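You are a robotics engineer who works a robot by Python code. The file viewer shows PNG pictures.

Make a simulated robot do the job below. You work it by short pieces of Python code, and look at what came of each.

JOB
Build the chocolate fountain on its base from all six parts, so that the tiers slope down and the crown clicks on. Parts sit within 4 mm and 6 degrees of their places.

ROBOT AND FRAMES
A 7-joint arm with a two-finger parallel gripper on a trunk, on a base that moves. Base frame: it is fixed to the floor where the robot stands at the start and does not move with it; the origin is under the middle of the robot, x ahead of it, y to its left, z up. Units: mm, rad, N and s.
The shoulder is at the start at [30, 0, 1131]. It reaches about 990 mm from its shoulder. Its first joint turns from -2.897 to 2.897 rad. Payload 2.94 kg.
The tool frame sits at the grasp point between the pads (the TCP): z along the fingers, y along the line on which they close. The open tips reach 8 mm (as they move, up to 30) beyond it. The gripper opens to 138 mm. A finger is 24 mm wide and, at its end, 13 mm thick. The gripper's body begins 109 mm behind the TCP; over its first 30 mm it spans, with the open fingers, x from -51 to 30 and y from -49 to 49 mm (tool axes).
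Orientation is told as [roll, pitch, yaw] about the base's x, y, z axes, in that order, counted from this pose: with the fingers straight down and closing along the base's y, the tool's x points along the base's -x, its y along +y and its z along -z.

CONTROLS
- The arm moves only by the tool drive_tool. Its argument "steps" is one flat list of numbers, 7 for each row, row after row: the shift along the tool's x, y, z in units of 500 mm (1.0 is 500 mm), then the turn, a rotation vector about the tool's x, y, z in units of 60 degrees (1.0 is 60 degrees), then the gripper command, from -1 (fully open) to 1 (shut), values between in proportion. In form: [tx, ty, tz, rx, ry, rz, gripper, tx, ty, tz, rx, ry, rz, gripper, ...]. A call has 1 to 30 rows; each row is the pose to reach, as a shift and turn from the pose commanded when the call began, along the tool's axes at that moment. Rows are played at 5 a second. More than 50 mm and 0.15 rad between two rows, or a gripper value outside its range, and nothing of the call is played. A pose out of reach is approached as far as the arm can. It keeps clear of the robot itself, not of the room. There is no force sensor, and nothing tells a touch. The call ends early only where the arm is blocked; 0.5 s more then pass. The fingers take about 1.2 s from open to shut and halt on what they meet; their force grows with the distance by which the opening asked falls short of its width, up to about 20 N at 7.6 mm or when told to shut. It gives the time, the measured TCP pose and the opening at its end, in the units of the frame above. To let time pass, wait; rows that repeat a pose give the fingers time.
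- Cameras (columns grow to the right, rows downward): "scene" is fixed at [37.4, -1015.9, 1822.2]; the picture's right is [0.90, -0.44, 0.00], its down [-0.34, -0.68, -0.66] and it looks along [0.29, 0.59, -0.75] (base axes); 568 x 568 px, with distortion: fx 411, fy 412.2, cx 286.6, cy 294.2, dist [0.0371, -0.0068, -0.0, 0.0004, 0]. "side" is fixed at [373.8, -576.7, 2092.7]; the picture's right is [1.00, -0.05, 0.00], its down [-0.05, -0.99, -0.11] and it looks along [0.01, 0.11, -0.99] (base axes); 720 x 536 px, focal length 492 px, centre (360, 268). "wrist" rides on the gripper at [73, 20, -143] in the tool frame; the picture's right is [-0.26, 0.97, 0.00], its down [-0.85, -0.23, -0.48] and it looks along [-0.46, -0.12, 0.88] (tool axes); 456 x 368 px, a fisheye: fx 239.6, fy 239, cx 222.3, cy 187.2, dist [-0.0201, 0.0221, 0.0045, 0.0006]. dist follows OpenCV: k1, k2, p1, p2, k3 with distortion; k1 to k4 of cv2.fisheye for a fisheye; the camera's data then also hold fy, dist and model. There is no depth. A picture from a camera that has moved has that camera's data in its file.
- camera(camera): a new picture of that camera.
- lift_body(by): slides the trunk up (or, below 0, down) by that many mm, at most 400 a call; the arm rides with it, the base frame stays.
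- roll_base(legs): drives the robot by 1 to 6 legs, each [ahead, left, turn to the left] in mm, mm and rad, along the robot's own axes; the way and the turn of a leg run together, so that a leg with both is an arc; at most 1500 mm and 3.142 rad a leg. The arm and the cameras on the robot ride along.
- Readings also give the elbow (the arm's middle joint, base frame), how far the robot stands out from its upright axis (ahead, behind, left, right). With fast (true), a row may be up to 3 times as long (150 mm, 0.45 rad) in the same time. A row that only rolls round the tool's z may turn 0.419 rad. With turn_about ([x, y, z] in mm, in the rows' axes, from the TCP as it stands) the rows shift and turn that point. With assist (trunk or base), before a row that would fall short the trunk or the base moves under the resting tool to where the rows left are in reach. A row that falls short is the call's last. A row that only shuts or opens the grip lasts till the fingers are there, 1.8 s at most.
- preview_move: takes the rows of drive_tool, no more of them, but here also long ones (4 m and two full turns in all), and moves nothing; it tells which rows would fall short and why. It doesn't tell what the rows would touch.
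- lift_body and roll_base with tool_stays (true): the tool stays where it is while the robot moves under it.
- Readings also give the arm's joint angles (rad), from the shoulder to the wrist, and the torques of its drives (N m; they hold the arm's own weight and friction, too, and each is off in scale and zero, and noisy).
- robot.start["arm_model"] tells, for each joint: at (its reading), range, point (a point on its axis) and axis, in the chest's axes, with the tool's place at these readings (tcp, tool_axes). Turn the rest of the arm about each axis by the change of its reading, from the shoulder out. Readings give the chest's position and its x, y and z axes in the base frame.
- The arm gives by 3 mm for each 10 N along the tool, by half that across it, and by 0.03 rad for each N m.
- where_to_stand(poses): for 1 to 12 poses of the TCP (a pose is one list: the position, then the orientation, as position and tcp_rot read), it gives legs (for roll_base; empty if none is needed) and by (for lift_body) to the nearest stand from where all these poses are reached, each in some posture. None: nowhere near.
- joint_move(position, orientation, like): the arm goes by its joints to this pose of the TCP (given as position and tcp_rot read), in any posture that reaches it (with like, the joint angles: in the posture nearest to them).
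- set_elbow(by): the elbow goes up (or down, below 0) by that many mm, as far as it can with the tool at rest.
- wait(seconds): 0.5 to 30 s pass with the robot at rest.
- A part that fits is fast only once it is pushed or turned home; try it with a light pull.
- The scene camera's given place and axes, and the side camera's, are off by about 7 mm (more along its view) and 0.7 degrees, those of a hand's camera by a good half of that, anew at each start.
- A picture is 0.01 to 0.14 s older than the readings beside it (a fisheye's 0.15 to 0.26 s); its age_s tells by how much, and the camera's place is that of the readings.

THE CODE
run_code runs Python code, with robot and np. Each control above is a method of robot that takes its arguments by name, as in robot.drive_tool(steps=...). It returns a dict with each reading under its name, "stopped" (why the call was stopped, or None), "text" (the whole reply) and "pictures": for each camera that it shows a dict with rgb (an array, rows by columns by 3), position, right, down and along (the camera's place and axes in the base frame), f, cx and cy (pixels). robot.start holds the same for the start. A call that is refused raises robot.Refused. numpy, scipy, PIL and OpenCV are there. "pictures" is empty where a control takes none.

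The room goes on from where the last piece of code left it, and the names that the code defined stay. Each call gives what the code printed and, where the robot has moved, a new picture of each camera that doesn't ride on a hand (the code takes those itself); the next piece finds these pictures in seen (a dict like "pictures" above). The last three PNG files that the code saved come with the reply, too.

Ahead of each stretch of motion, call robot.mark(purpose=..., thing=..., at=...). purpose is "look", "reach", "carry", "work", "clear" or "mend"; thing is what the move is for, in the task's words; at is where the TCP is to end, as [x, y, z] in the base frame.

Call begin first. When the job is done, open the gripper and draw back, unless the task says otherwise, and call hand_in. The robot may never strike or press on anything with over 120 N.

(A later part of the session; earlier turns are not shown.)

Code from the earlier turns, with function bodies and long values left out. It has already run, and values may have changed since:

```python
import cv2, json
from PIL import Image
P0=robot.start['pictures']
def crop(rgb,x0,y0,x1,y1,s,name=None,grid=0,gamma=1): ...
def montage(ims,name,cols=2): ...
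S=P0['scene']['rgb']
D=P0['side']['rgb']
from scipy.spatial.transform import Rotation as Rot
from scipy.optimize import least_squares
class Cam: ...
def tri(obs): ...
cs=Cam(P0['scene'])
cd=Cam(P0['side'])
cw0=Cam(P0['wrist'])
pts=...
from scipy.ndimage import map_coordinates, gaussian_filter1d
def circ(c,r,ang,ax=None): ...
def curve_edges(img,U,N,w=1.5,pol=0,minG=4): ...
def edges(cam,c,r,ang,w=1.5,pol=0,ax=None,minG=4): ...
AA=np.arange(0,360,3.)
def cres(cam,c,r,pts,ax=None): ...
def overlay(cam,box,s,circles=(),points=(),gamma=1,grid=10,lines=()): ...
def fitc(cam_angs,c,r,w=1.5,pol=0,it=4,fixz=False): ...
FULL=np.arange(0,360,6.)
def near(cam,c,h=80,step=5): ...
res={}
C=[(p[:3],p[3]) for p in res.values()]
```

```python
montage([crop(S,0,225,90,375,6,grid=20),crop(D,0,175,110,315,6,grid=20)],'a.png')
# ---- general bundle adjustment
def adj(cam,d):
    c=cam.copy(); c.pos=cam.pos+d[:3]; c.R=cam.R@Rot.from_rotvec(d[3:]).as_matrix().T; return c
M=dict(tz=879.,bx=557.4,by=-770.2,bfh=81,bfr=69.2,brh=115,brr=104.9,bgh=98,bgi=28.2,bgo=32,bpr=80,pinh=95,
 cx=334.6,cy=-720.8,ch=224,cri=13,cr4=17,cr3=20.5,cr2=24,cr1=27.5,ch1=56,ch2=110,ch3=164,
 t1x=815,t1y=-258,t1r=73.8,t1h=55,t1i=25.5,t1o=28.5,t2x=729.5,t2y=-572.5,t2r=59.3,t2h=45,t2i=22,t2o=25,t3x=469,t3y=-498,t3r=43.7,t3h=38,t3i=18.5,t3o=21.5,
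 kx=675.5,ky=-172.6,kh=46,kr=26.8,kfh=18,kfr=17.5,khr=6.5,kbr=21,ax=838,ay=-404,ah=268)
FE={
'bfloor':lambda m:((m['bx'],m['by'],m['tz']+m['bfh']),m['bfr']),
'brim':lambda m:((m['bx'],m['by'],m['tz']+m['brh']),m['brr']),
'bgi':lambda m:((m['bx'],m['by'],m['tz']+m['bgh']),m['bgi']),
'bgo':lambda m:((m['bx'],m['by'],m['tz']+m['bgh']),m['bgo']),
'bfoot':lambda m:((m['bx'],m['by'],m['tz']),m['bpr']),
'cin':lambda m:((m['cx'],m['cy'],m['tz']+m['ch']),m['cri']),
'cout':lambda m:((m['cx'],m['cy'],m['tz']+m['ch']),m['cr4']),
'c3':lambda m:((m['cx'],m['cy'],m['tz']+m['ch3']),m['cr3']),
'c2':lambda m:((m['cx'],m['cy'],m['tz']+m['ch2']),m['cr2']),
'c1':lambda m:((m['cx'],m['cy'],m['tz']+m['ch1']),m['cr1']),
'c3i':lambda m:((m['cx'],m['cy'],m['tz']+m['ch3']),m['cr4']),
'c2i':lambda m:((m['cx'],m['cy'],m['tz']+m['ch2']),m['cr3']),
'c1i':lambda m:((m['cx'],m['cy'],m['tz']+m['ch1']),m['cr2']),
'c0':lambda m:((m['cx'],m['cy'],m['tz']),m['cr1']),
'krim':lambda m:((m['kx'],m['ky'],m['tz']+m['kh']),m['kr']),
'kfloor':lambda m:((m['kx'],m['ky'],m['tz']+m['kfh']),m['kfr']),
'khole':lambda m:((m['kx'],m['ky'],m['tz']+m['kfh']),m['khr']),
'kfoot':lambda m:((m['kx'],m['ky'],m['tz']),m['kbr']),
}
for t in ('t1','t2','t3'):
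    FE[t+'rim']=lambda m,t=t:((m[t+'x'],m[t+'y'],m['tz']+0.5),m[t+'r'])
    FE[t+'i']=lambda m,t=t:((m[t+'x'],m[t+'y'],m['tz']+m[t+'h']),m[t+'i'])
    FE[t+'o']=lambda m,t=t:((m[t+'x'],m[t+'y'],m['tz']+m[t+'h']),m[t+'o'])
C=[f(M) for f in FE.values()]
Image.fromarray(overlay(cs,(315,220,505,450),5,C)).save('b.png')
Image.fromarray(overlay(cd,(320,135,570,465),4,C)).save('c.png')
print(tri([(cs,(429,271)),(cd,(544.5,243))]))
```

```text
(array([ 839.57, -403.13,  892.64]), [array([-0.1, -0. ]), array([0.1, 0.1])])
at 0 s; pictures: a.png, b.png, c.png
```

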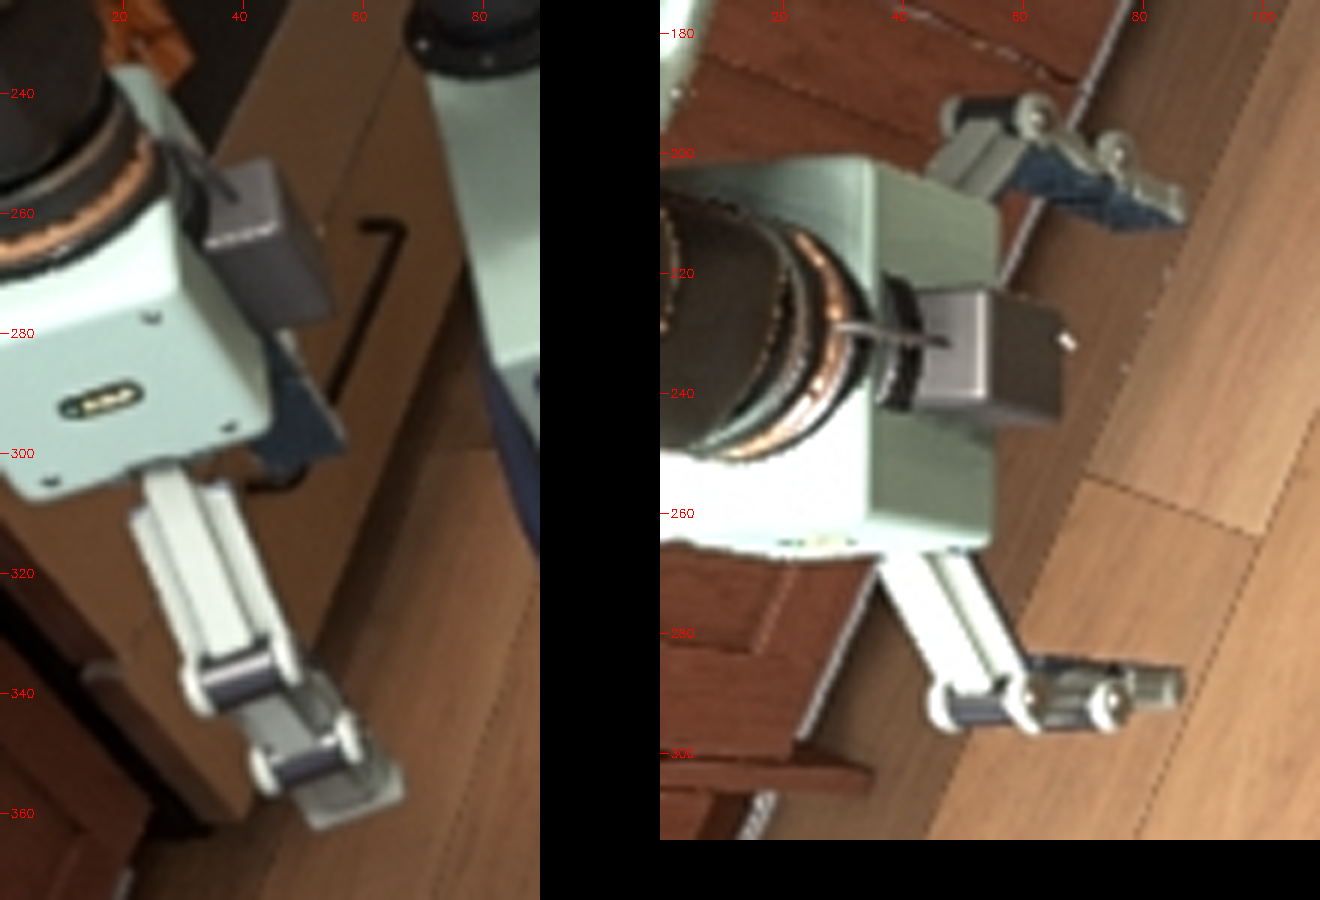

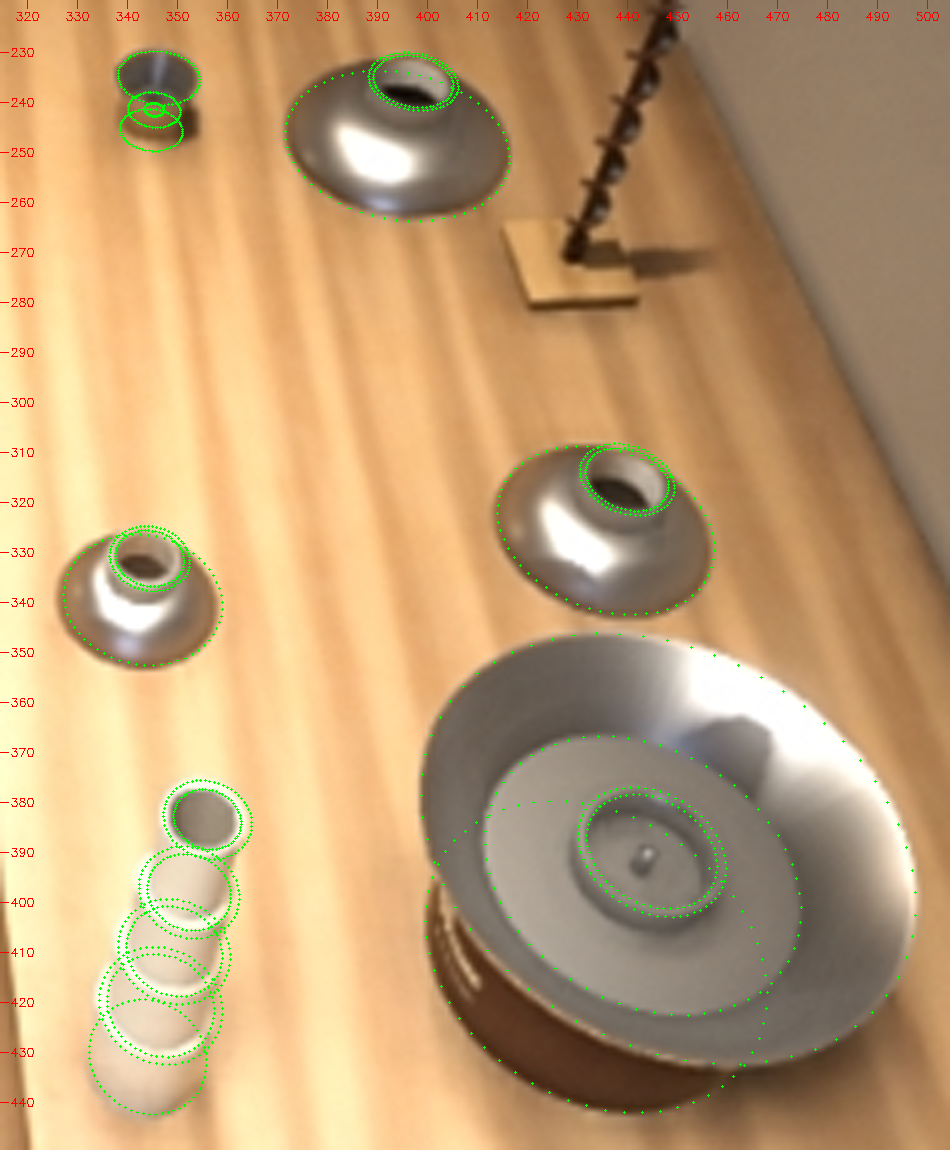

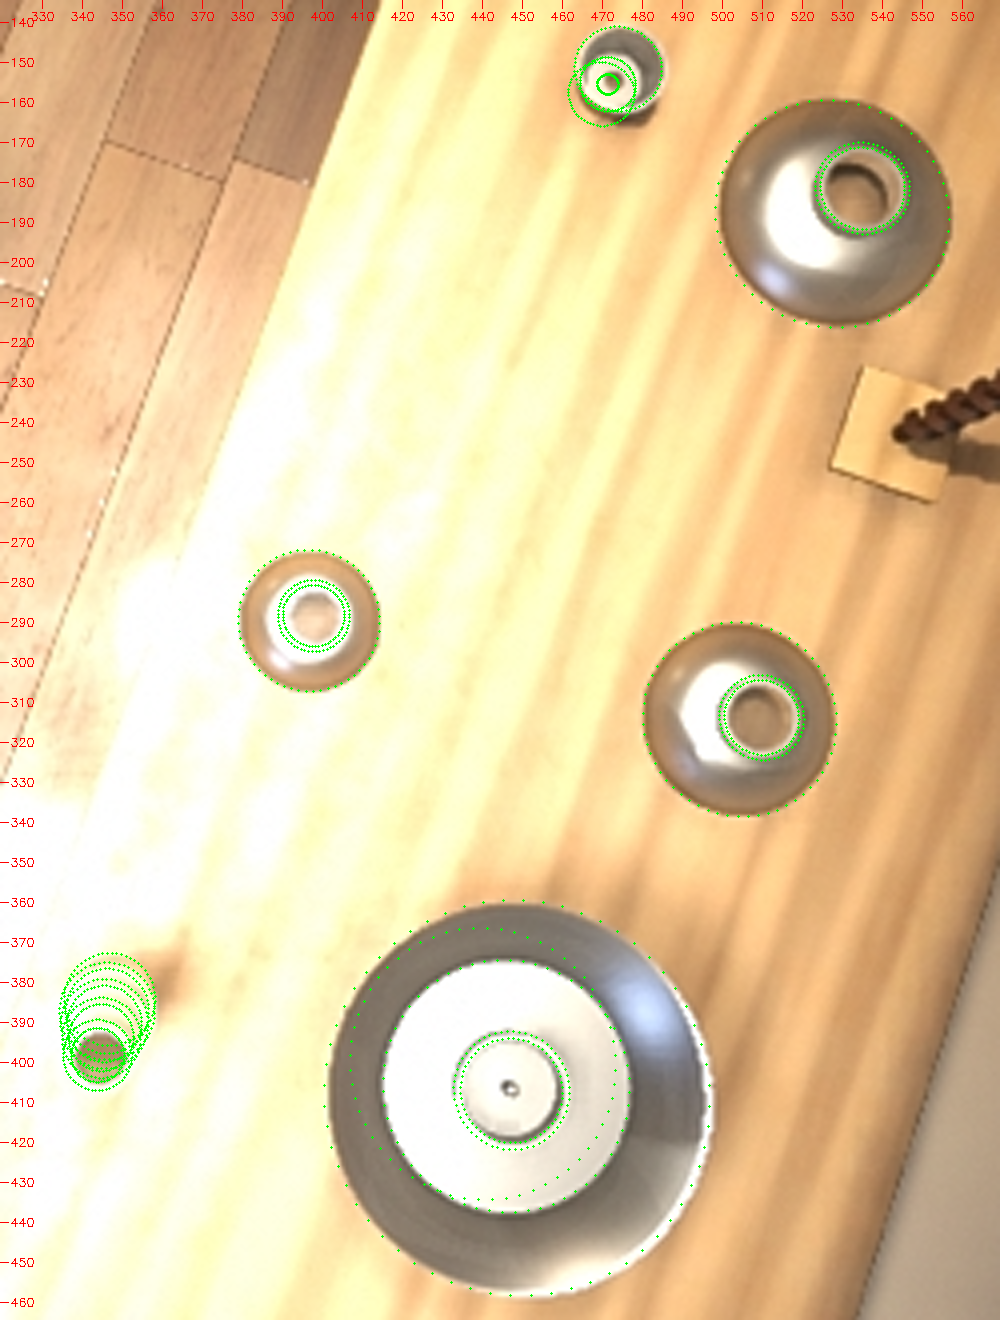

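```python
for k in ('s','d','w'):
    for i in range(6): M[f'{k}{i}']=0.
PRI={}
for k,sp,sr in (('s',5,0.008),('d',5,0.008),('w',2.5,0.005)):
    for i in range(6): PRI[f'{k}{i}']=(0,sp if i<3 else sr)
def camS(m,c=None): return adj(c or cs,np.array([m[f's{i}'] for i in range(6)]))
def camD(m,c=None): return adj(c or cd,np.array([m[f'd{i}'] for i in range(6)]))
def solve(m,free,fun,pri={},verbose=False):
    sc=np.array([0.001 if (k in pri and pri[k][1]<0.1) else 1. for k in free])
    x0=np.array([m[k] for k in free],float)
    def f(x):
        mm=dict(m); mm.update(zip(free,x0+x*sc))
        return np.concatenate([fun(mm),[(mm[k]-pri[k][0])/pri[k][1] for k in free if k in pri]])
    def jac(x):
        f0=f(x); return np.stack([(f(x+0.02*e)-f0)/0.02 for e in np.eye(len(x))],1)
    s=least_squares(f,np.zeros(len(free)),jac=jac,loss='soft_l1',f_scale=1.0,max_nfev=25,xtol=1e-4,ftol=1e-5)
    mm=dict(m); mm.update(zip(free,(x0+s.x*sc).tolist()))
    cov=np.linalg.pinv(s.jac.T@s.jac); sd=dict(zip(free,np.sqrt(np.diag(cov))*sc))
    return mm,sd,s
M.update(kfh=20,kh=40,t1i=24.5,t1o=27.5,t2i=21,t2o=24,t3i=17.5,t3o=20.5,cr4=16.5,cr3=20,cr2=23.3,cr1=26.7,ch3=168,ch2=112,ch1=57)
def specs(m):
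    a=camS(m);b=camD(m); L=[]
    n=lambda cam,f,h,off=0:near(cam,FE[f](m)[0],h,6)+off
    L+=[('s','bfloor',FULL,-1),('d','bfloor',FULL,-1),('s','brim',n(a,'brim',110,180),0),('d','brim',n(b,'brim',100),0),('s','bfoot',n(a,'bfoot',50),1),
        ('s','cin',FULL,1),('d','cin',FULL,1),('s','c0',n(a,'c0',60),0),('s','krim',n(a,'krim',90,180),0),('d','kfloor',n(b,'kfloor',90,180),-1),('d','khole',FULL[::2],1),('s','kfoot',n(a,'kfoot',50),1),('d','krim',n(b,'krim',90,180),1)]
    for f in ('c1','c2','c3','cout'): L+=[('s',f,n(a,f,60),-1)]
    for f in ('c1i','c2i','c3i'): L+=[('s',f,n(a,f,60),1)]
    for t in ('t1','t2','t3'): L+=[('s',t+'rim',n(a,t+'rim',80),1),('d',t+'rim',FULL,1)]
    L+=[('d','t1o',n(b,'t1o',170),-1),('d','t2o',n(b,'t2o',170),-1),('d','t2i',FULL,1),('s','t3o',n(a,'t3o',60),-1),('s','t3i',n(a,'t3i',80),1)]
    return L
PTS=[('s',(454.2,204.3),lambda m:(m['ax'],m['ay'],m['tz']+m['ah']-3)),('d',(592.5,222.3),lambda m:(m['ax'],m['ay'],m['tz']+m['ah']-3)),
     ('s',(429,271),lambda m:(m['ax'],m['ay'],m['tz']+10)),('d',(544.5,243),lambda m:(m['ax'],m['ay'],m['tz']+10)),
     ('s',(397.3,236),lambda m:FE['t1i'](m)[0]),('s',(439.3,316),lambda m:FE['t2i'](m)[0]),('d',(398.5,289),lambda m:FE['t3i'](m)[0])]
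def fixres(m):
    cam={'s':camS(m),'d':camD(m)}
    r=[cres(cam[k],*FE[f](m),e)/0.3*min(1,np.sqrt(12/len(e))) for k,f,e in OBS0 if len(e)]
    r+=[(cam[k].proj(f(m))-u)/0.4 for k,u,f in PTS]
    return np.concatenate(r)
free0=[k for k in M if k[0]!='w' and k not in('bgh','bgi','bgo','pinh')]
PRI0=dict(PRI); 
for k in free0:
    if k not in PRI0: PRI0[k]=(M[k],15 if k[-1] in 'xyzh' else 3)
for it,w in enumerate((2,1.3,1.0)):
    cam={'s':camS(M),'d':camD(M)}
    OBS0=[(k,f,edges(cam[k],*FE[f](M),a,w,pol)) for k,f,a,pol in specs(M)]
    M,sd,s=solve(M,free0,fixres,PRI0)
print(np.std(s.fun))
print({k:(round(M[k],3 if abs(M[k])<0.1 else 1),round(sd[k],1)) for k in free0})
C=[f(M) for f in FE.values()]
Image.fromarray(overlay(camS(M),(315,220,505,450),5,C,[e for k,f,e in OBS0 if k=='s'])).save('b.png')
Image.fromarray(overlay(camD(M),(320,135,570,465),4,C,[e for k,f,e in OBS0 if k=='d'])).save('c.png')
```

```text
0.45274294015545474
{'tz': (878.9, np.float64(8.6)), 'bx': (550.6, np.float64(3.9)), 'by': (-774.7, np.float64(3.7)), 'bfh': (88.3, np.float64(1.3)), 'bfr': (68.5, np.float64(0.5)), 'brh': (124.0, np.float64(1.4)), 'brr': (103.3, np.float64(0.8)), 'bpr': (75.7, np.float64(0.7)), 'cx': (330.2, np.float64(3.6)), 'cy': (-725.4, np.float64(3.4)), 'ch': (229.3, np.float64(2.2)), 'cri': (12.5, np.float64(0.2)), 'cr4': (15.7, np.float64(0.3)), 'cr3': (19.5, np.float64(0.3)), 'cr2': (23.3, np.float64(0.4)), 'cr1': (27.3, np.float64(0.4)), 'ch1': (69.3, np.float64(1.0)), 'ch2': (123.2, np.float64(1.5)), 'ch3': (176.5, np.float64(1.9)), 't1x': (810.8, np.float64(5.4)), 't1y': (-262.7, np.float64(5.4)), 't1r': (73.6, np.float64(0.6)), 't1h': (50.4, np.float64(1.0)), 't1i': (24.5, np.float64(3.0)), 't1o': (26.5, np.float64(0.3)), 't2x': (722.4, np.float64(4.5)), 't2y': (-578.0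, np.float64(4.2)), 't2r': (59.1, np.float64(0.5)), 't2h': (46.3, np.float64(1.1)), 't2i': (19.0, np.float64(0.2)), 't2o': (23.1, np.float64(0.3)), 't3x': (463.0, np.float64(3.9)), 't3y': (-503.7, np.float64(3.9)), 't3r': (43.8, np.float64(0.4)), 't3h': (42.1, np.float64(1.4)), 't3i': (15.0, np.float64(0.6)), 't3o': (20.6, np.float64(0.7)), 'kx': (672.9, np.float64(5.0)), 'ky': (-176.5, np.float64(5.5)), 'kh': (43.7, np.float64(1.3)), 'kr': (25.1, np.float64(0.5)), 'kfh': (20.8, np.float64(2.2)), 'kfr': (17.2, np.float64(0.3)), 'khr': (6.1, np.float64(0.2)), 'kbr': (17.1, np.float64(1.2)), 'ax': (835.3, np.float64(5.2)), 'ay': (-407.6, np.float64(4.8)), 'ah': (267.5, np.float64(2.4)), 's0': (3.5, np.float64(4.6)), 's1': (1.1, np.float64(4.1)), 's2': (-4.3, np.float64(5.2)), 's3': (-0.004, np.float64(0.0)), 's4': (0.002, np.float64(0.0)), 's5': (0.002, np.float64(0.0)), 'd0': (0.6, np.float64(3.7)), 'd1': (2.6, np.float64(3.8)), 'd2': (4.3, np.float64(5.4)), 'd3': (-0.006, np.float64(0.0)), 'd4': (0.006, np.float64(0.0)), 'd5': (-0.002, np.float64(0.0))}
at 0 s; pictures: b.png, c.png
```

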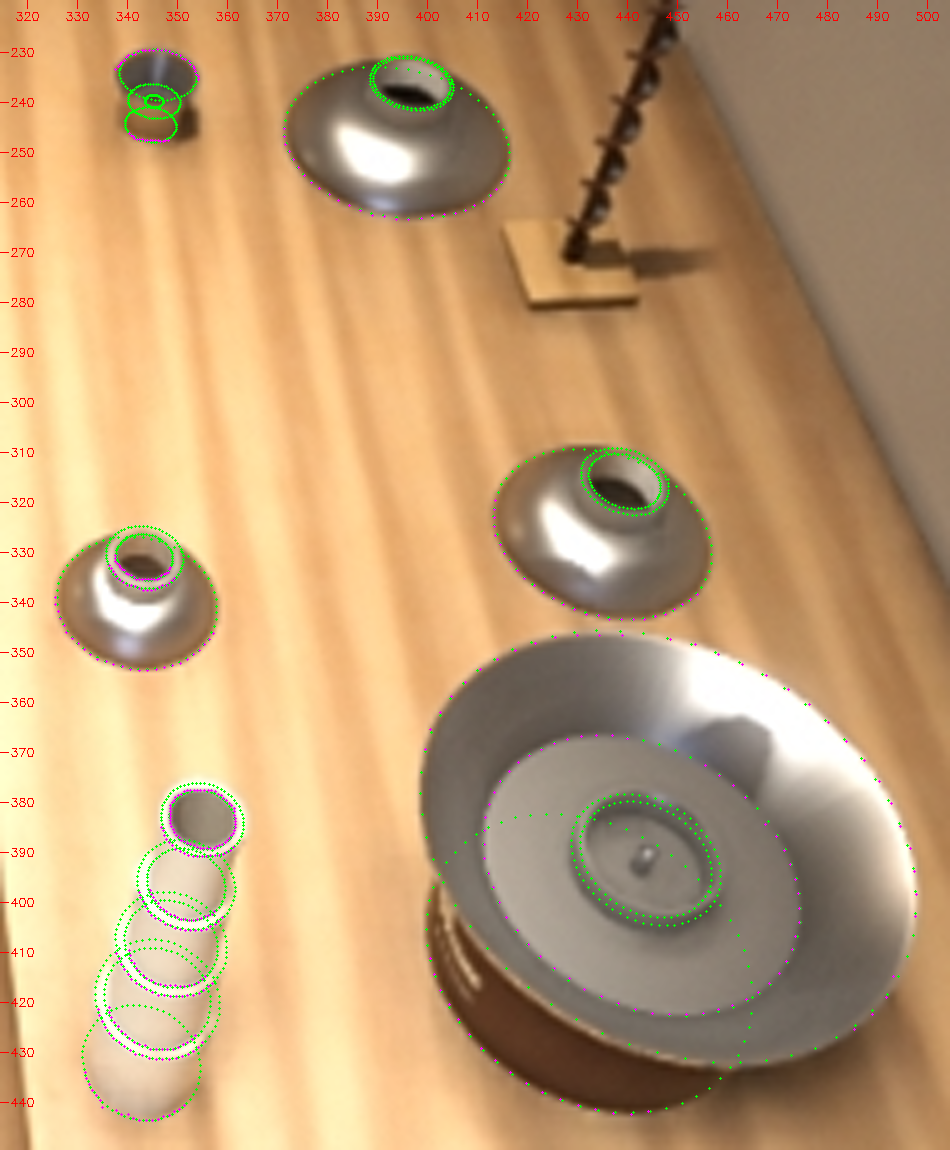

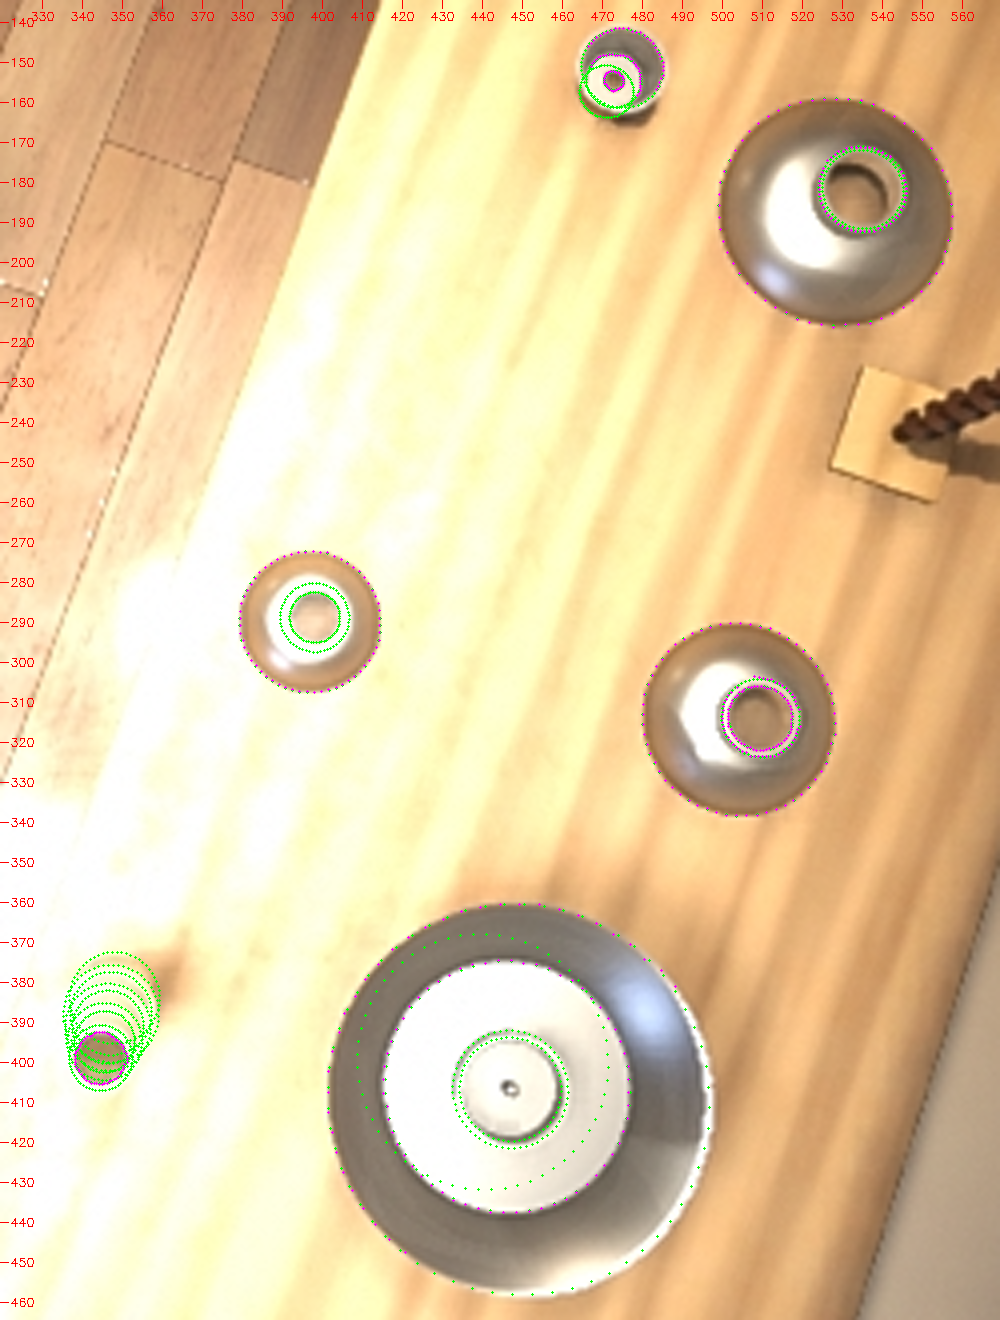

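```python
AM=robot.start['arm_model']; q0=np.array(AM['at']); RNG=np.array(AM['range']); JP=np.array(AM['point']); JA=np.array(AM['axis']); JA/=np.linalg.norm(JA,axis=1)[:,None]
T0p=np.array(AM['tcp']); T0R=np.array(AM['tool_axes']).T
def fk(q):
    R=np.eye(3);t=np.zeros(3);P=[]
    for i in range(7):
        P.append(R@JP[i]+t)
        Ri=Rot.from_rotvec(JA[i]*(q[i]-q0[i])).as_matrix(); ti=JP[i]-Ri@JP[i]
        t=R@ti+t; R=R@Ri
    return R@T0p+t,R@T0R,np.array(P)
RD=np.diag([-1.,1,-1])
def Rtool(yaw,tilt): # degrees: fingers lean 'tilt' from straight down towards azimuth 'yaw'
    return Rot.from_euler('z',yaw,degrees=True).as_matrix()@Rot.from_euler('y',-tilt,degrees=True).as_matrix()@RD
def R_of(rpy): return Rot.from_euler('xyz',rpy).as_matrix()@RD
def rpy_of(R): return Rot.from_matrix(R@RD.T).as_euler('xyz')
def ik(p,R,stand,qi=None):
    x,y,h,z=stand; Rc=Rot.from_euler('z',h).as_matrix()
    pl=Rc.T@(np.array(p)-[x,y,z]); Rl=Rc.T@R
    if qi is None: qi=np.array([-np.arctan2(pl[1],pl[0]-30),0.6,0,1.4,0,0.5,0])
    def f(q):
        a,b,_=fk(q); return np.r_[a-pl,300*Rot.from_matrix(b@Rl.T).as_rotvec(),q[2]*2]
    s=least_squares(f,np.clip(qi,RNG[:,0]+1e-3,RNG[:,1]-1e-3),bounds=(RNG[:,0],RNG[:,1]))
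    return s.x,np.linalg.norm(s.fun[:6])
print(Rtool(0,45))
def table(stand):
    sx=stand[0]+30*np.cos(stand[2]); sy=stand[1]+30*np.sin(stand[2])
    for nm,p,t in [('col',(330,-725,1090),30),('col up',(330,-725,1235),30),('col over',(551,-775,1235),30),('col set',(551,-775,1180),30),('aug',(835,-408,1145),40),('aug up',(835,-408,1200),40),('aug over',(551,-775,1480),40),('aug set',(551,-775,1230),40),
        ('t1',(811,-263,942),45),('t2',(722,-578,938),45),('t3',(463,-504,934),45),('k',(673,-176,920),45),('t over',(551,-775,1320),45),('t1 set',(551,-775,1070),45)]:
        yaw=np.degrees(np.arctan2(p[1]-sy,p[0]-sx))
        q,e=ik(p,Rtool(yaw,t),stand); print(f'{nm:9s} yaw {yaw:6.1f}',q,round(e,1))
table((20,-340,-0.38,1200))
```

```text
[[-0.71  0.    0.71]
 [ 0.    1.    0.  ]
 [-0.71  0.   -0.71]]
col       yaw  -53.0 [ 0.54  0.09 -0.    2.29 -0.    0.24 -0.  ] 0.0
col up    yaw  -53.0 [ 0.54 -0.12 -0.    2.05 -0.    0.69 -0.  ] 0.0
col over  yaw  -40.1 [ 0.32  0.4   0.    1.4  -0.    0.82 -0.  ] 0.0
col set   yaw  -40.1 [ 0.32  0.44  0.    1.51 -0.    0.67 -0.  ] 0.0
aug       yaw   -4.1 [-0.31  0.76  0.    1.15 -0.    0.53 -0.  ] 0.0
aug up    yaw   -4.1 [-0.31  0.73  0.    1.05 -0.    0.67 -0.  ] 0.0
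aug over  yaw  -40.1 [ 0.32  0.42  0.    0.74 -0.    1.29 -0.  ] 0.0
aug set   yaw  -40.1 [ 0.32  0.31 -0.    1.62 -0.    0.51 -0.  ] 0.0
t1        yaw    6.6 [-0.5   0.98  0.    1.44  0.   -0.06 -0.  ] 0.0
t2        yaw  -18.6 [-0.06  0.88  0.    1.69 -0.   -0.21 -0.  ] 0.0
t3        yaw  -20.2 [ 0.03  0.6   0.05  2.57  0.02 -0.8  -0.04] 6.3
k         yaw   15.6 [-0.65  0.82 -0.    1.91 -0.   -0.38 -0.  ] 0.0
t over    yaw  -40.1 [ 0.32  0.23 -0.    1.53 -0.    0.6  -0.  ] 0.0
t1 set    yaw  -40.1 [ 0.32  0.51  0.    1.9   0.   -0.05 -0.  ] 0.0
at 0 s; pictures: none, as the robot has not moved
```

```python
def table(stand,names=None):
    sx=stand[0]+30*np.cos(stand[2]); sy=stand[1]+30*np.sin(stand[2])
    print(stand)
    for nm,p,t in [('col',(330,-725,1090),30),('col up',(330,-725,1235),30),('col over',(551,-775,1235),30),('col set',(551,-775,1180),30),('aug',(835,-408,1145),35),('aug up',(835,-408,1200),35),('aug over',(551,-775,1475),35),('aug set',(551,-775,1230),35),
        ('t1',(811,-263,942),42),('t2',(722,-578,938),42),('t3',(463,-504,934),30),('k',(673,-176,920),30),('t over',(551,-775,1320),42),('t1 set',(551,-775,1070),42)]:
        yaw=np.degrees(np.arctan2(p[1]-sy,p[0]-sx))
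        q,e=ik(p,Rtool(yaw,t),stand); print(f'{nm:9s} yaw {yaw:6.1f}',q,round(e,1))
for z in (1030,1131,1220): table((0,-360,-0.38,z))
ca,cb=camS(M),camD(M)
e0=cb.atz((436,81),M['tz']); e1=cb.atz((271,535),M['tz']); ev=(e0-e1)[:2]/np.linalg.norm((e0-e1)[:2]); eu=np.array([ev[1],-ev[0]])
print(e0,e1,eu,np.degrees(np.arctan2(eu[1],eu[0])),'stand u',(np.array([0,-360])-e0[:2])@eu)
print('cabinet foot',cb.atz((120,85),0),cb.atz((0,355),0),cb.atz((135,85),0))
```

```text
(0, -360, -0.38, 1030)
col       yaw  -49.5 [ 0.48 -0.14 -0.    2.   -0.    0.76 -0.  ] 0.0
col up    yaw  -49.5 [ 0.48 -0.13  0.    1.57 -0.    1.18 -0.  ] 0.0
col over  yaw  -37.7 [ 0.28  0.5   0.    0.76 -0.    1.36 -0.  ] 0.0
col set   yaw  -37.7 [ 0.28  0.43  0.    1.03 -0.    1.16 -0.  ] 0.0
aug       yaw   -2.6 [-0.33  1.    0.01  0.19 -0.01  1.3   0.  ] 15.5
aug up    yaw   -2.6 [-0.33  0.94  0.01  0.19 -0.01  1.32  0.  ] 35.5
aug over  yaw  -37.7 [ 0.3   0.54  0.16  0.19 -0.13  1.59  0.01] 92.7
aug set   yaw  -37.7 [ 0.28  0.39  0.    0.98 -0.    1.16 -0.  ] 0.0
t1        yaw    7.9 [-0.52  0.78  0.    1.23 -0.    0.4  -0.  ] 0.0
t2        yaw  -16.6 [-0.09  0.6  -0.    1.56 -0.    0.25 -0.  ] 0.0
t3        yaw  -17.0 [-0.08  0.03 -0.    2.31 -0.    0.28 -0.  ] 0.0
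k         yaw   16.8 [-0.67  0.57 -0.    1.56 -0.    0.48 -0.  ] 0.0
t over    yaw  -37.7 [ 0.28  0.41  0.    0.74 -0.    1.26 -0.  ] 0.0
t1 set    yaw  -37.7 [ 0.28  0.3  -0.    1.63 -0.    0.48 -0.  ] 0.0
(0, -360, -0.38, 1131)
col       yaw  -49.5 [ 0.48 -0.04 -0.    2.2  -0.    0.46 -0.  ] 0.0
col up    yaw  -49.5 [ 0.48 -0.16 -0.    1.88 -0.    0.89 -0.  ] 0.0
col over  yaw  -37.7 [ 0.28  0.41  0.    1.2  -0.    1.01 -0.  ] 0.0
col set   yaw  -37.7 [ 0.28  0.41  0.    1.35 -0.    0.86 -0.  ] 0.0
aug       yaw   -2.6 [-0.33  0.9  -0.    0.66 -0.    0.97 -0.  ] 0.0
aug up    yaw   -2.6 [-0.33  1.06  0.    0.19 -0.    1.28  0.  ] 0.7
aug over  yaw  -37.7 [ 0.28  0.63  0.03  0.19 -0.03  1.64  0.  ] 34.1
aug set   yaw  -37.7 [ 0.28  0.34  0.    1.34 -0.    0.85 -0.  ] 0.0
t1        yaw    7.9 [-0.52  0.91  0.    1.29 -0.    0.2  -0.  ] 0.0
t2        yaw  -16.6 [-0.09  0.76 -0.    1.61 -0.    0.04  0.  ] 0.0
t3        yaw  -17.0 [-0.08  0.28 -0.    2.4   0.   -0.06 -0.  ] 0.0
k         yaw   16.8 [-0.67  0.73 -0.    1.62 -0.    0.27 -0.  ] 0.0
t over    yaw  -37.7 [ 0.28  0.28  0.    1.24 -0.    0.89 -0.  ] 0.0
t1 set    yaw  -37.7 [ 0.28  0.41 -0.    1.78 -0.    0.22 -0.  ] 0.0
(0, -360, -0.38, 1220)
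col       yaw  -49.5 [ 0.48  0.13 -0.    2.32 -0.    0.17  0.  ] 0.0
col up    yaw  -49.5 [ 0.48 -0.11 -0.    2.1  -0.    0.63 -0.  ] 0.0
col over  yaw  -37.7 [ 0.28  0.42  0.    1.43 -0.    0.77 -0.  ] 0.0
col set   yaw  -37.7 [ 0.28  0.46  0.    1.53 -0.    0.63 -0.  ] 0.0
aug       yaw   -2.6 [-0.33  0.9   0.    0.91 -0.    0.72 -0.  ] 0.0
aug up    yaw   -2.6 [-0.33  0.88  0.    0.78 -0.    0.87 -0.  ] 0.0
aug over  yaw  -37.7 [ 0.28  0.49  0.    0.65 -0.    1.39 -0.  ] 0.0
aug set   yaw  -37.7 [ 0.28  0.38 -0.    1.55 -0.    0.61 -0.  ] 0.0
t1        yaw    7.9 [-0.52  1.07 -0.    1.26 -0.    0.07  0.  ] 0.0
t2        yaw  -16.6 [-0.09  0.94  0.    1.58 -0.   -0.11 -0.  ] 0.0
t3        yaw  -17.0 [-0.08  0.56  0.    2.39 -0.   -0.34 -0.  ] 0.0
k         yaw   16.8 [-0.67  0.9  -0.    1.61 -0.    0.11  0.  ] 0.0
t over    yaw  -37.7 [ 0.28  0.27 -0.    1.5  -0.    0.64 -0.  ] 0.0
t1 set    yaw  -37.7 [ 0.28  0.55 -0.    1.85 -0.    0.    0.  ] 0.0
[598.02  32.39 878.94] [  130.22 -1064.18   878.94] [ 0.92 -0.39] -23.102849927600513 stand u -396.0896093455298
cabinet foot [-653.99  533.05    0.  ] [-1165.51  -634.77     0.  ] [-586.71  529.16    0.  ]
at 0 s; pictures: none, as the robot has not moved
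```

```python
LOG=[]
def show(r):
    print({k:r[k] for k in ('stopped','clock','position','tcp_rot','opening','joint angles','chest position','robot x, y, heading') if k in r})
W0=robot.camera(camera='wrist'); print(W0['text']); print({a:b for a,b in W0['pictures']['wrist'].items() if a!='rgb'})
robot.mark(purpose='reach',thing='column of the fountain',at=[-132,-763,1187])
r=robot.roll_base(legs=[[10,-355,0]]); show(r); LOG.append(r)
w=robot.camera(camera='wrist'); print(w['text']); print({a:b for a,b in w['pictures']['wrist'].items() if a!='rgb'})
montage([crop(W0['pictures']['wrist']['rgb'],45,180,155,330,6,grid=10,gamma=0.6),crop(W0['pictures']['wrist']['rgb'],305,130,425,280,6,grid=10,gamma=0.6)],'a.png')
Image.fromarray(w['pictures']['wrist']['rgb']).resize((912,736)).save('b.png')
```

```text
taken
{'position': array([-213.4, -389.5, 1328.7]), 'right': array([ 0.26,  0.97, -0.  ]), 'down': array([ 0.85, -0.23,  0.48]), 'along': array([ 0.46, -0.12, -0.88]), 'f': 239.6, 'cx': 222.3, 'cy': 187.2, 'fy': 239.0, 'dist': array([-0.02,  0.02,  0.  ,  0.  ]), 'model': 'fisheye', 'age_s': 0.195}
{'stopped': None, 'clock': 3.7, 'position': [-131.9, -762.0, 1187.7], 'tcp_rot': [0.0, 0.001, 0.001], 'opening': 138.1, 'joint angles': [2.056, 0.161, 0.101, 1.571, -0.016, 1.412, -1.955], 'chest position': [9.4, -353.1, 1131.1], 'robot x, y, heading': [10.8, -353.7, 0.003]}
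taken
{'position': array([-203. , -741.5, 1329. ]), 'right': array([ 0.26,  0.96, -0.  ]), 'down': array([ 0.85, -0.23,  0.48]), 'along': array([ 0.46, -0.13, -0.88]), 'f': 239.6, 'cx': 222.3, 'cy': 187.2, 'fy': 239.0, 'dist': array([-0.02,  0.02,  0.  ,  0.  ]), 'model': 'fisheye', 'age_s': 0.194}
at 4 s; pictures: scene, side, a.png, b.png
```

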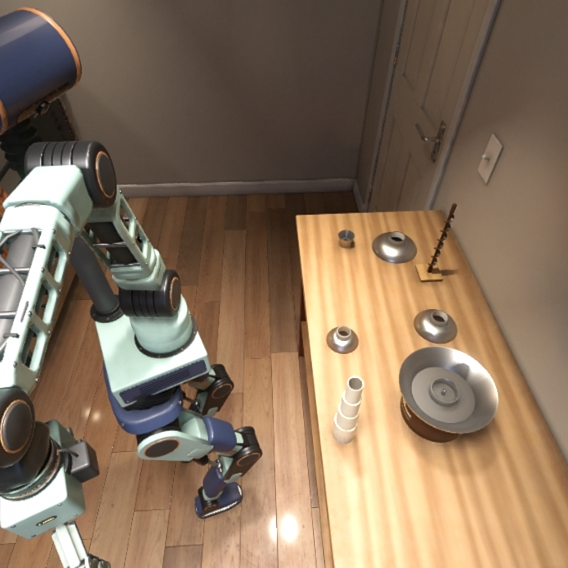

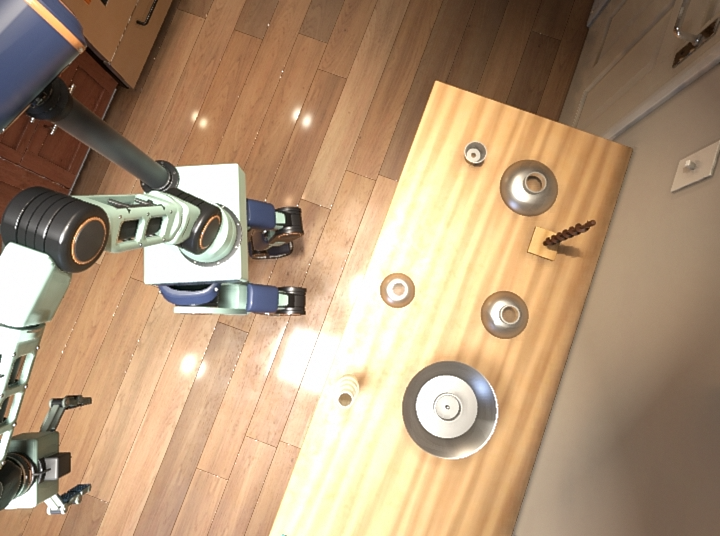

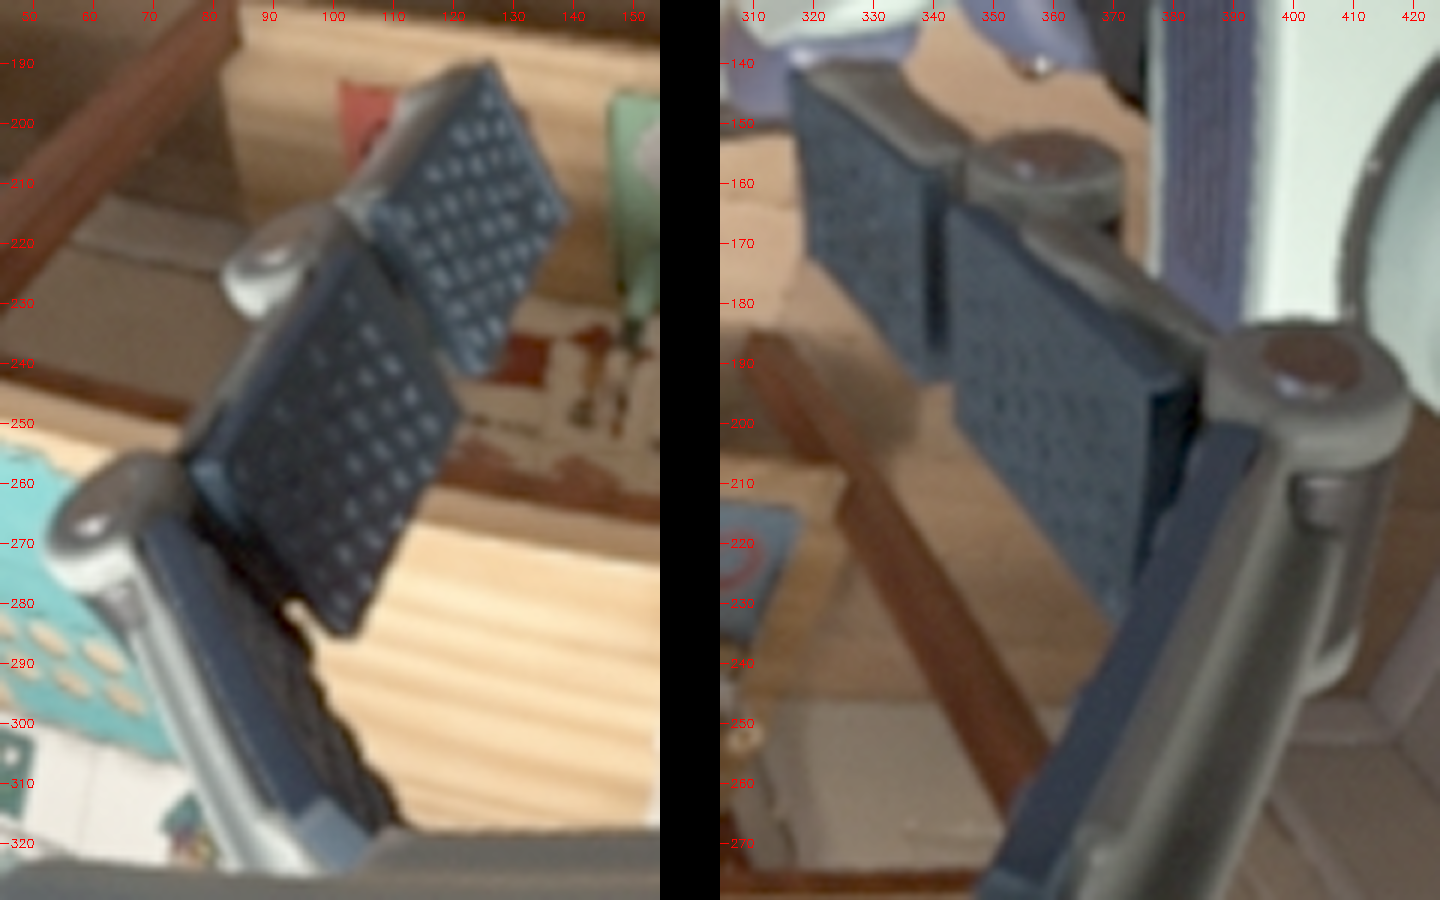

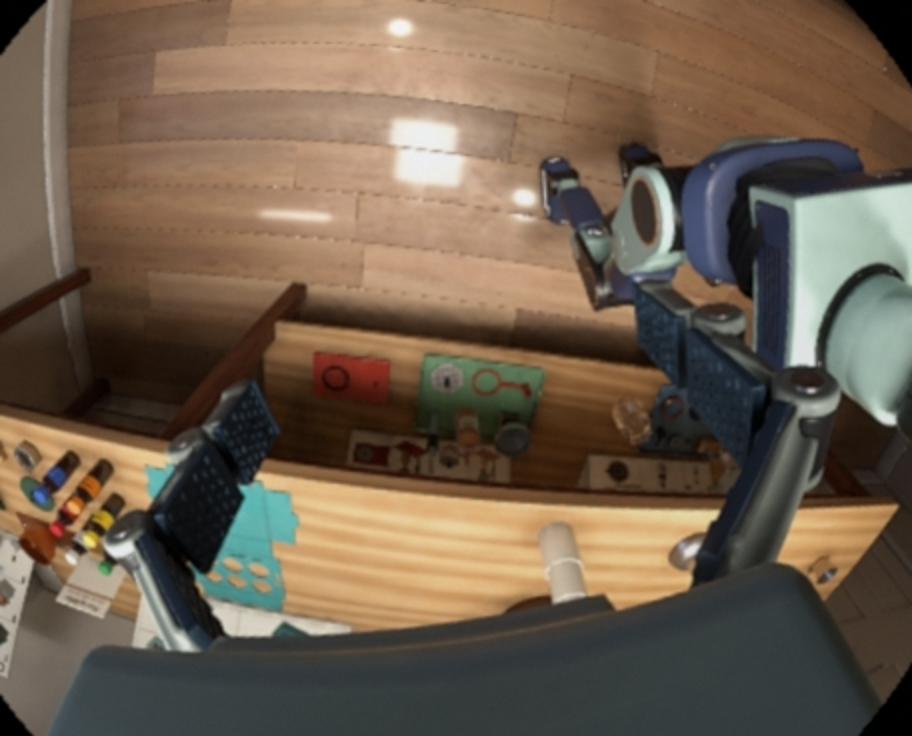

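```python
def pose(r): return np.array(r['position'],float),R_of(r['tcp_rot'])
for rr,ww in ((robot.start,W0),(r,w)):
    p,R=pose(rr); c=Cam(ww['pictures']['wrist']); print('mount',R.T@(c.pos-p),(c.R@R).round(4).tolist())
pw=dict(W0['pictures']['wrist']); 
Rm=Rot.from_matrix(np.array([[-0.26,0.97,0],[-0.85,-0.23,-0.48],[-0.46,-0.12,0.88]])).as_matrix()
p,R=pose(robot.start); Rm=cw0.R@R
pw.update(position=[73,20,-143],right=Rm[0],down=Rm[1],along=Rm[2]); ct=Cam(pw)
def aty(c,uv,y):
    d=c.ray(uv); return c.pos+d*(y-c.pos[1])/d[1]
for uv in [(126.5,189.5),(139.5,215),(107,215),(125,242),(104,221),(121.5,247),(82,258),(103.5,286)]: print(uv,aty(ct,uv,-69))
for uv in [(316,142),(318.5,171.5),(338,160),(339,193),(342,163),(343.5,199.5),(375.5,194)]: print(uv,aty(ct,uv,69))
```

```text
mount [  71.02   18.47 -141.73] [[-0.2625, 0.9649, -0.0002], [-0.8486, -0.2309, -0.476], [-0.4593, -0.1247, 0.8795]]
mount [  71.22   20.57 -141.23] [[-0.2642, 0.9645, 0.0004], [-0.8471, -0.2319, -0.4781], [-0.461, -0.1267, 0.8783]]
(126.5, 189.5) [ 13.77 -69.     2.22]
(139.5, 215) [ -9.78 -69.     2.38]
(107, 215) [ 15.37 -69.   -33.02]
(125, 242) [ -8.37 -69.   -31.32]
(104, 221) [ 14.81 -69.   -38.57]
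(121.5, 247) [ -7.43 -69.   -37.39]
(82, 258) [ 14.37 -69.   -70.23]
(103.5, 286) [ -7.09 -69.   -70.66]
(316, 142) [13.36 69.    3.45]
(318.5, 171.5) [-9.82 69.    4.6 ]
(338, 160) [ 14.8   69.   -32.06]
(339, 193) [ -6.63  69.   -31.95]
(342, 163) [ 15.25  69.   -37.25]
(343.5, 199.5) [ -7.15  69.   -38.47]
(375.5, 194) [ 16.14  69.   -71.22]
at 4 s; pictures: none, as the robot has not moved
```

```python
from scipy.interpolate import PchipInterpolator
SH=np.array([40.,-354.])
class St: pass
st=St(); st.p,st.R=pose(r); st.p=(st.p+np.array(robot.start['position'])+[10.5,-354.5,0])/2; st.R=Rtool(0.05,0); st.yaw=0.05; st.tilt=0; st.op=138.; st.r=r
def g_of(op): return float(np.clip(1-2*op/138.,-1,1))
def cur(): return np.r_[st.p,st.yaw,st.tilt,st.op]
def dense(wps,rad=30,n=400):
    W=np.array([cur()]+[np.array(w,float) for w in wps])
    wt=np.array([1,1,1,5.2,5.2,0.0])
    L=np.linalg.norm(np.diff(W,axis=0)*wt,axis=1)+1e-6
    out=[W[0]]
    for i in range(1,len(W)-1):
        ri=rad[i-1] if hasattr(rad,'__len__') else rad
        a=min(ri,L[i-1]*(0.95 if i==1 else 0.5)); b=min(ri,L[i]*(0.95 if i==len(W)-2 else 0.5))
        A=W[i]+(W[i-1]-W[i])*a/L[i-1]; B=W[i]+(W[i+1]-W[i])*b/L[i]
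        for t in np.linspace(0,1,20): out.append((1-t)**2*A+2*t*(1-t)*W[i]+t*t*B)
    out.append(W[-1]); out=np.array(out)
    s=np.r_[0,np.cumsum(np.linalg.norm(np.diff(out,axis=0)*wt,axis=1)+1e-9)]
    return s,out
def plan(wps,v=40,acc=12,rad=30,vend=None):
    s,P=dense(wps,rad); L=s[-1]
    ss=np.linspace(0,L,600); vv=np.minimum(v,np.minimum(np.sqrt(2*acc*ss)+1,np.sqrt(2*(vend or acc)*(L-ss))+1))
    T=np.r_[0,np.cumsum(np.diff(ss)/((vv[1:]+vv[:-1])/2))]; n=max(1,int(np.ceil(T[-1])))
    sk=np.interp(np.linspace(0,T[-1],n+1)[1:],T,ss)
    return np.stack([np.interp(sk,s,P[:,j]) for j in range(6)],1)
def rows_of(K):
    out=[]
    for k in K:
        R=Rtool(k[3],k[4])
        out+=list(st.R.T@(k[:3]-st.p)/500)+list(Rot.from_matrix(st.R.T@R).as_rotvec()/(np.pi/3))+[g_of(k[5])]
    return [float(x) for x in out]
def play(K,**kw):
    K=np.atleast_2d(K)
    assert len(K)<=30,len(K)
    r=robot.drive_tool(steps=rows_of(K),**kw); k=K[-1]
    st.p=k[:3].copy(); st.yaw,st.tilt,st.op=k[3:]; st.R=Rtool(k[3],k[4]); st.r=r
    p,R=pose(r); LOG.append((cur(),r['position'],r['tcp_rot'],r['opening']))
    print(len(K),'rows; cmd',cur(),'err',p-st.p,'rot',1000*Rot.from_matrix(R@st.R.T).as_rotvec(),'open',r['opening'],'stopped',r['stopped'],'q',r['joint angles'],'chest z',r['chest position'][2])
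    if r['stopped'] or 'short' in r['text']: print(r['text'])
    return r
def prev(K): print(len(K),robot.preview_move(steps=rows_of(K))['text'])
def azim(x,y): return float(np.degrees(np.arctan2(y-SH[1],x-SH[0])))
V={}
def snap(name,fixed=False):
    w=robot.camera(camera='wrist')['pictures']['wrist']
    ims=[robot.camera(camera='wrist')['pictures']['wrist'] for _ in range(3)]
    w=dict(ims[-1]); w['rgb']=np.mean([i['rgb'] for i in ims],0).round().astype(np.uint8)
    c=Cam(w); p,R=pose(st.r)
    V[name]=dict(cam=c,p=p,R=R,pc=st.p.copy(),Rc=st.R.copy(),op=st.r['opening'])
    for k in ('scene','side'):
        ims=[robot.camera(camera=k)['pictures'][k] for _ in range(2)]
        w=dict(ims[-1]); w['rgb']=np.mean([i['rgb'] for i in ims],0).round().astype(np.uint8); V[name][k]=Cam(w)
    print('mount',R.T@(c.pos-p),'vs cmd',st.R.T@(c.pos-st.p))
    return c
yw=azim(M['cx'],M['cy']); G=np.array([M['cx'],M['cy'],1094.]); Pre=G-90*Rtool(yw,30)[:,2]
a0=azim(*st.p[:2]); r0=np.linalg.norm(st.p[:2]-SH); r1=np.linalg.norm(Pre[:2]-SH)
wps=[]
for t in np.linspace(0,1,6)[1:]:
    a=np.radians(a0+(yw-a0)*t); rr=r0+(r1-r0)*t-25*np.sin(np.pi*t)
    wps.append([SH[0]+rr*np.cos(a),SH[1]+rr*np.sin(a),st.p[2]+(Pre[2]-st.p[2])*t+10*np.sin(np.pi*t),yw*t,30*t,138-(138-70)*t])
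K=plan(wps,v=44,rad=60); print(Pre,yw); prev(K)
robot.mark(purpose='reach',thing='column of the fountain',at=Pre.tolist())
play(K); c=snap('colpre'); Image.fromarray(c.rgb).resize((1368,1104),Image.BICUBIC).save('a.png')
```

```text
[ 302.48 -689.93 1171.94] -51.99802582774963
16 every row is in reach
16 rows; cmd [ 302.48 -689.93 1171.94  -52.     30.     70.  ] err [-0.78 -0.27  0.86] rot [-3.47 -2.71 -0.46] open 70.1 stopped None q [1.709, -0.318, 0.644, 2.143, 0.375, 0.754, -0.339] chest z 1131.1
mount [  73.24   19.45 -140.65] vs cmd [  73.65   18.74 -141.2 ]
at 7 s; pictures: scene, side, a.png
```

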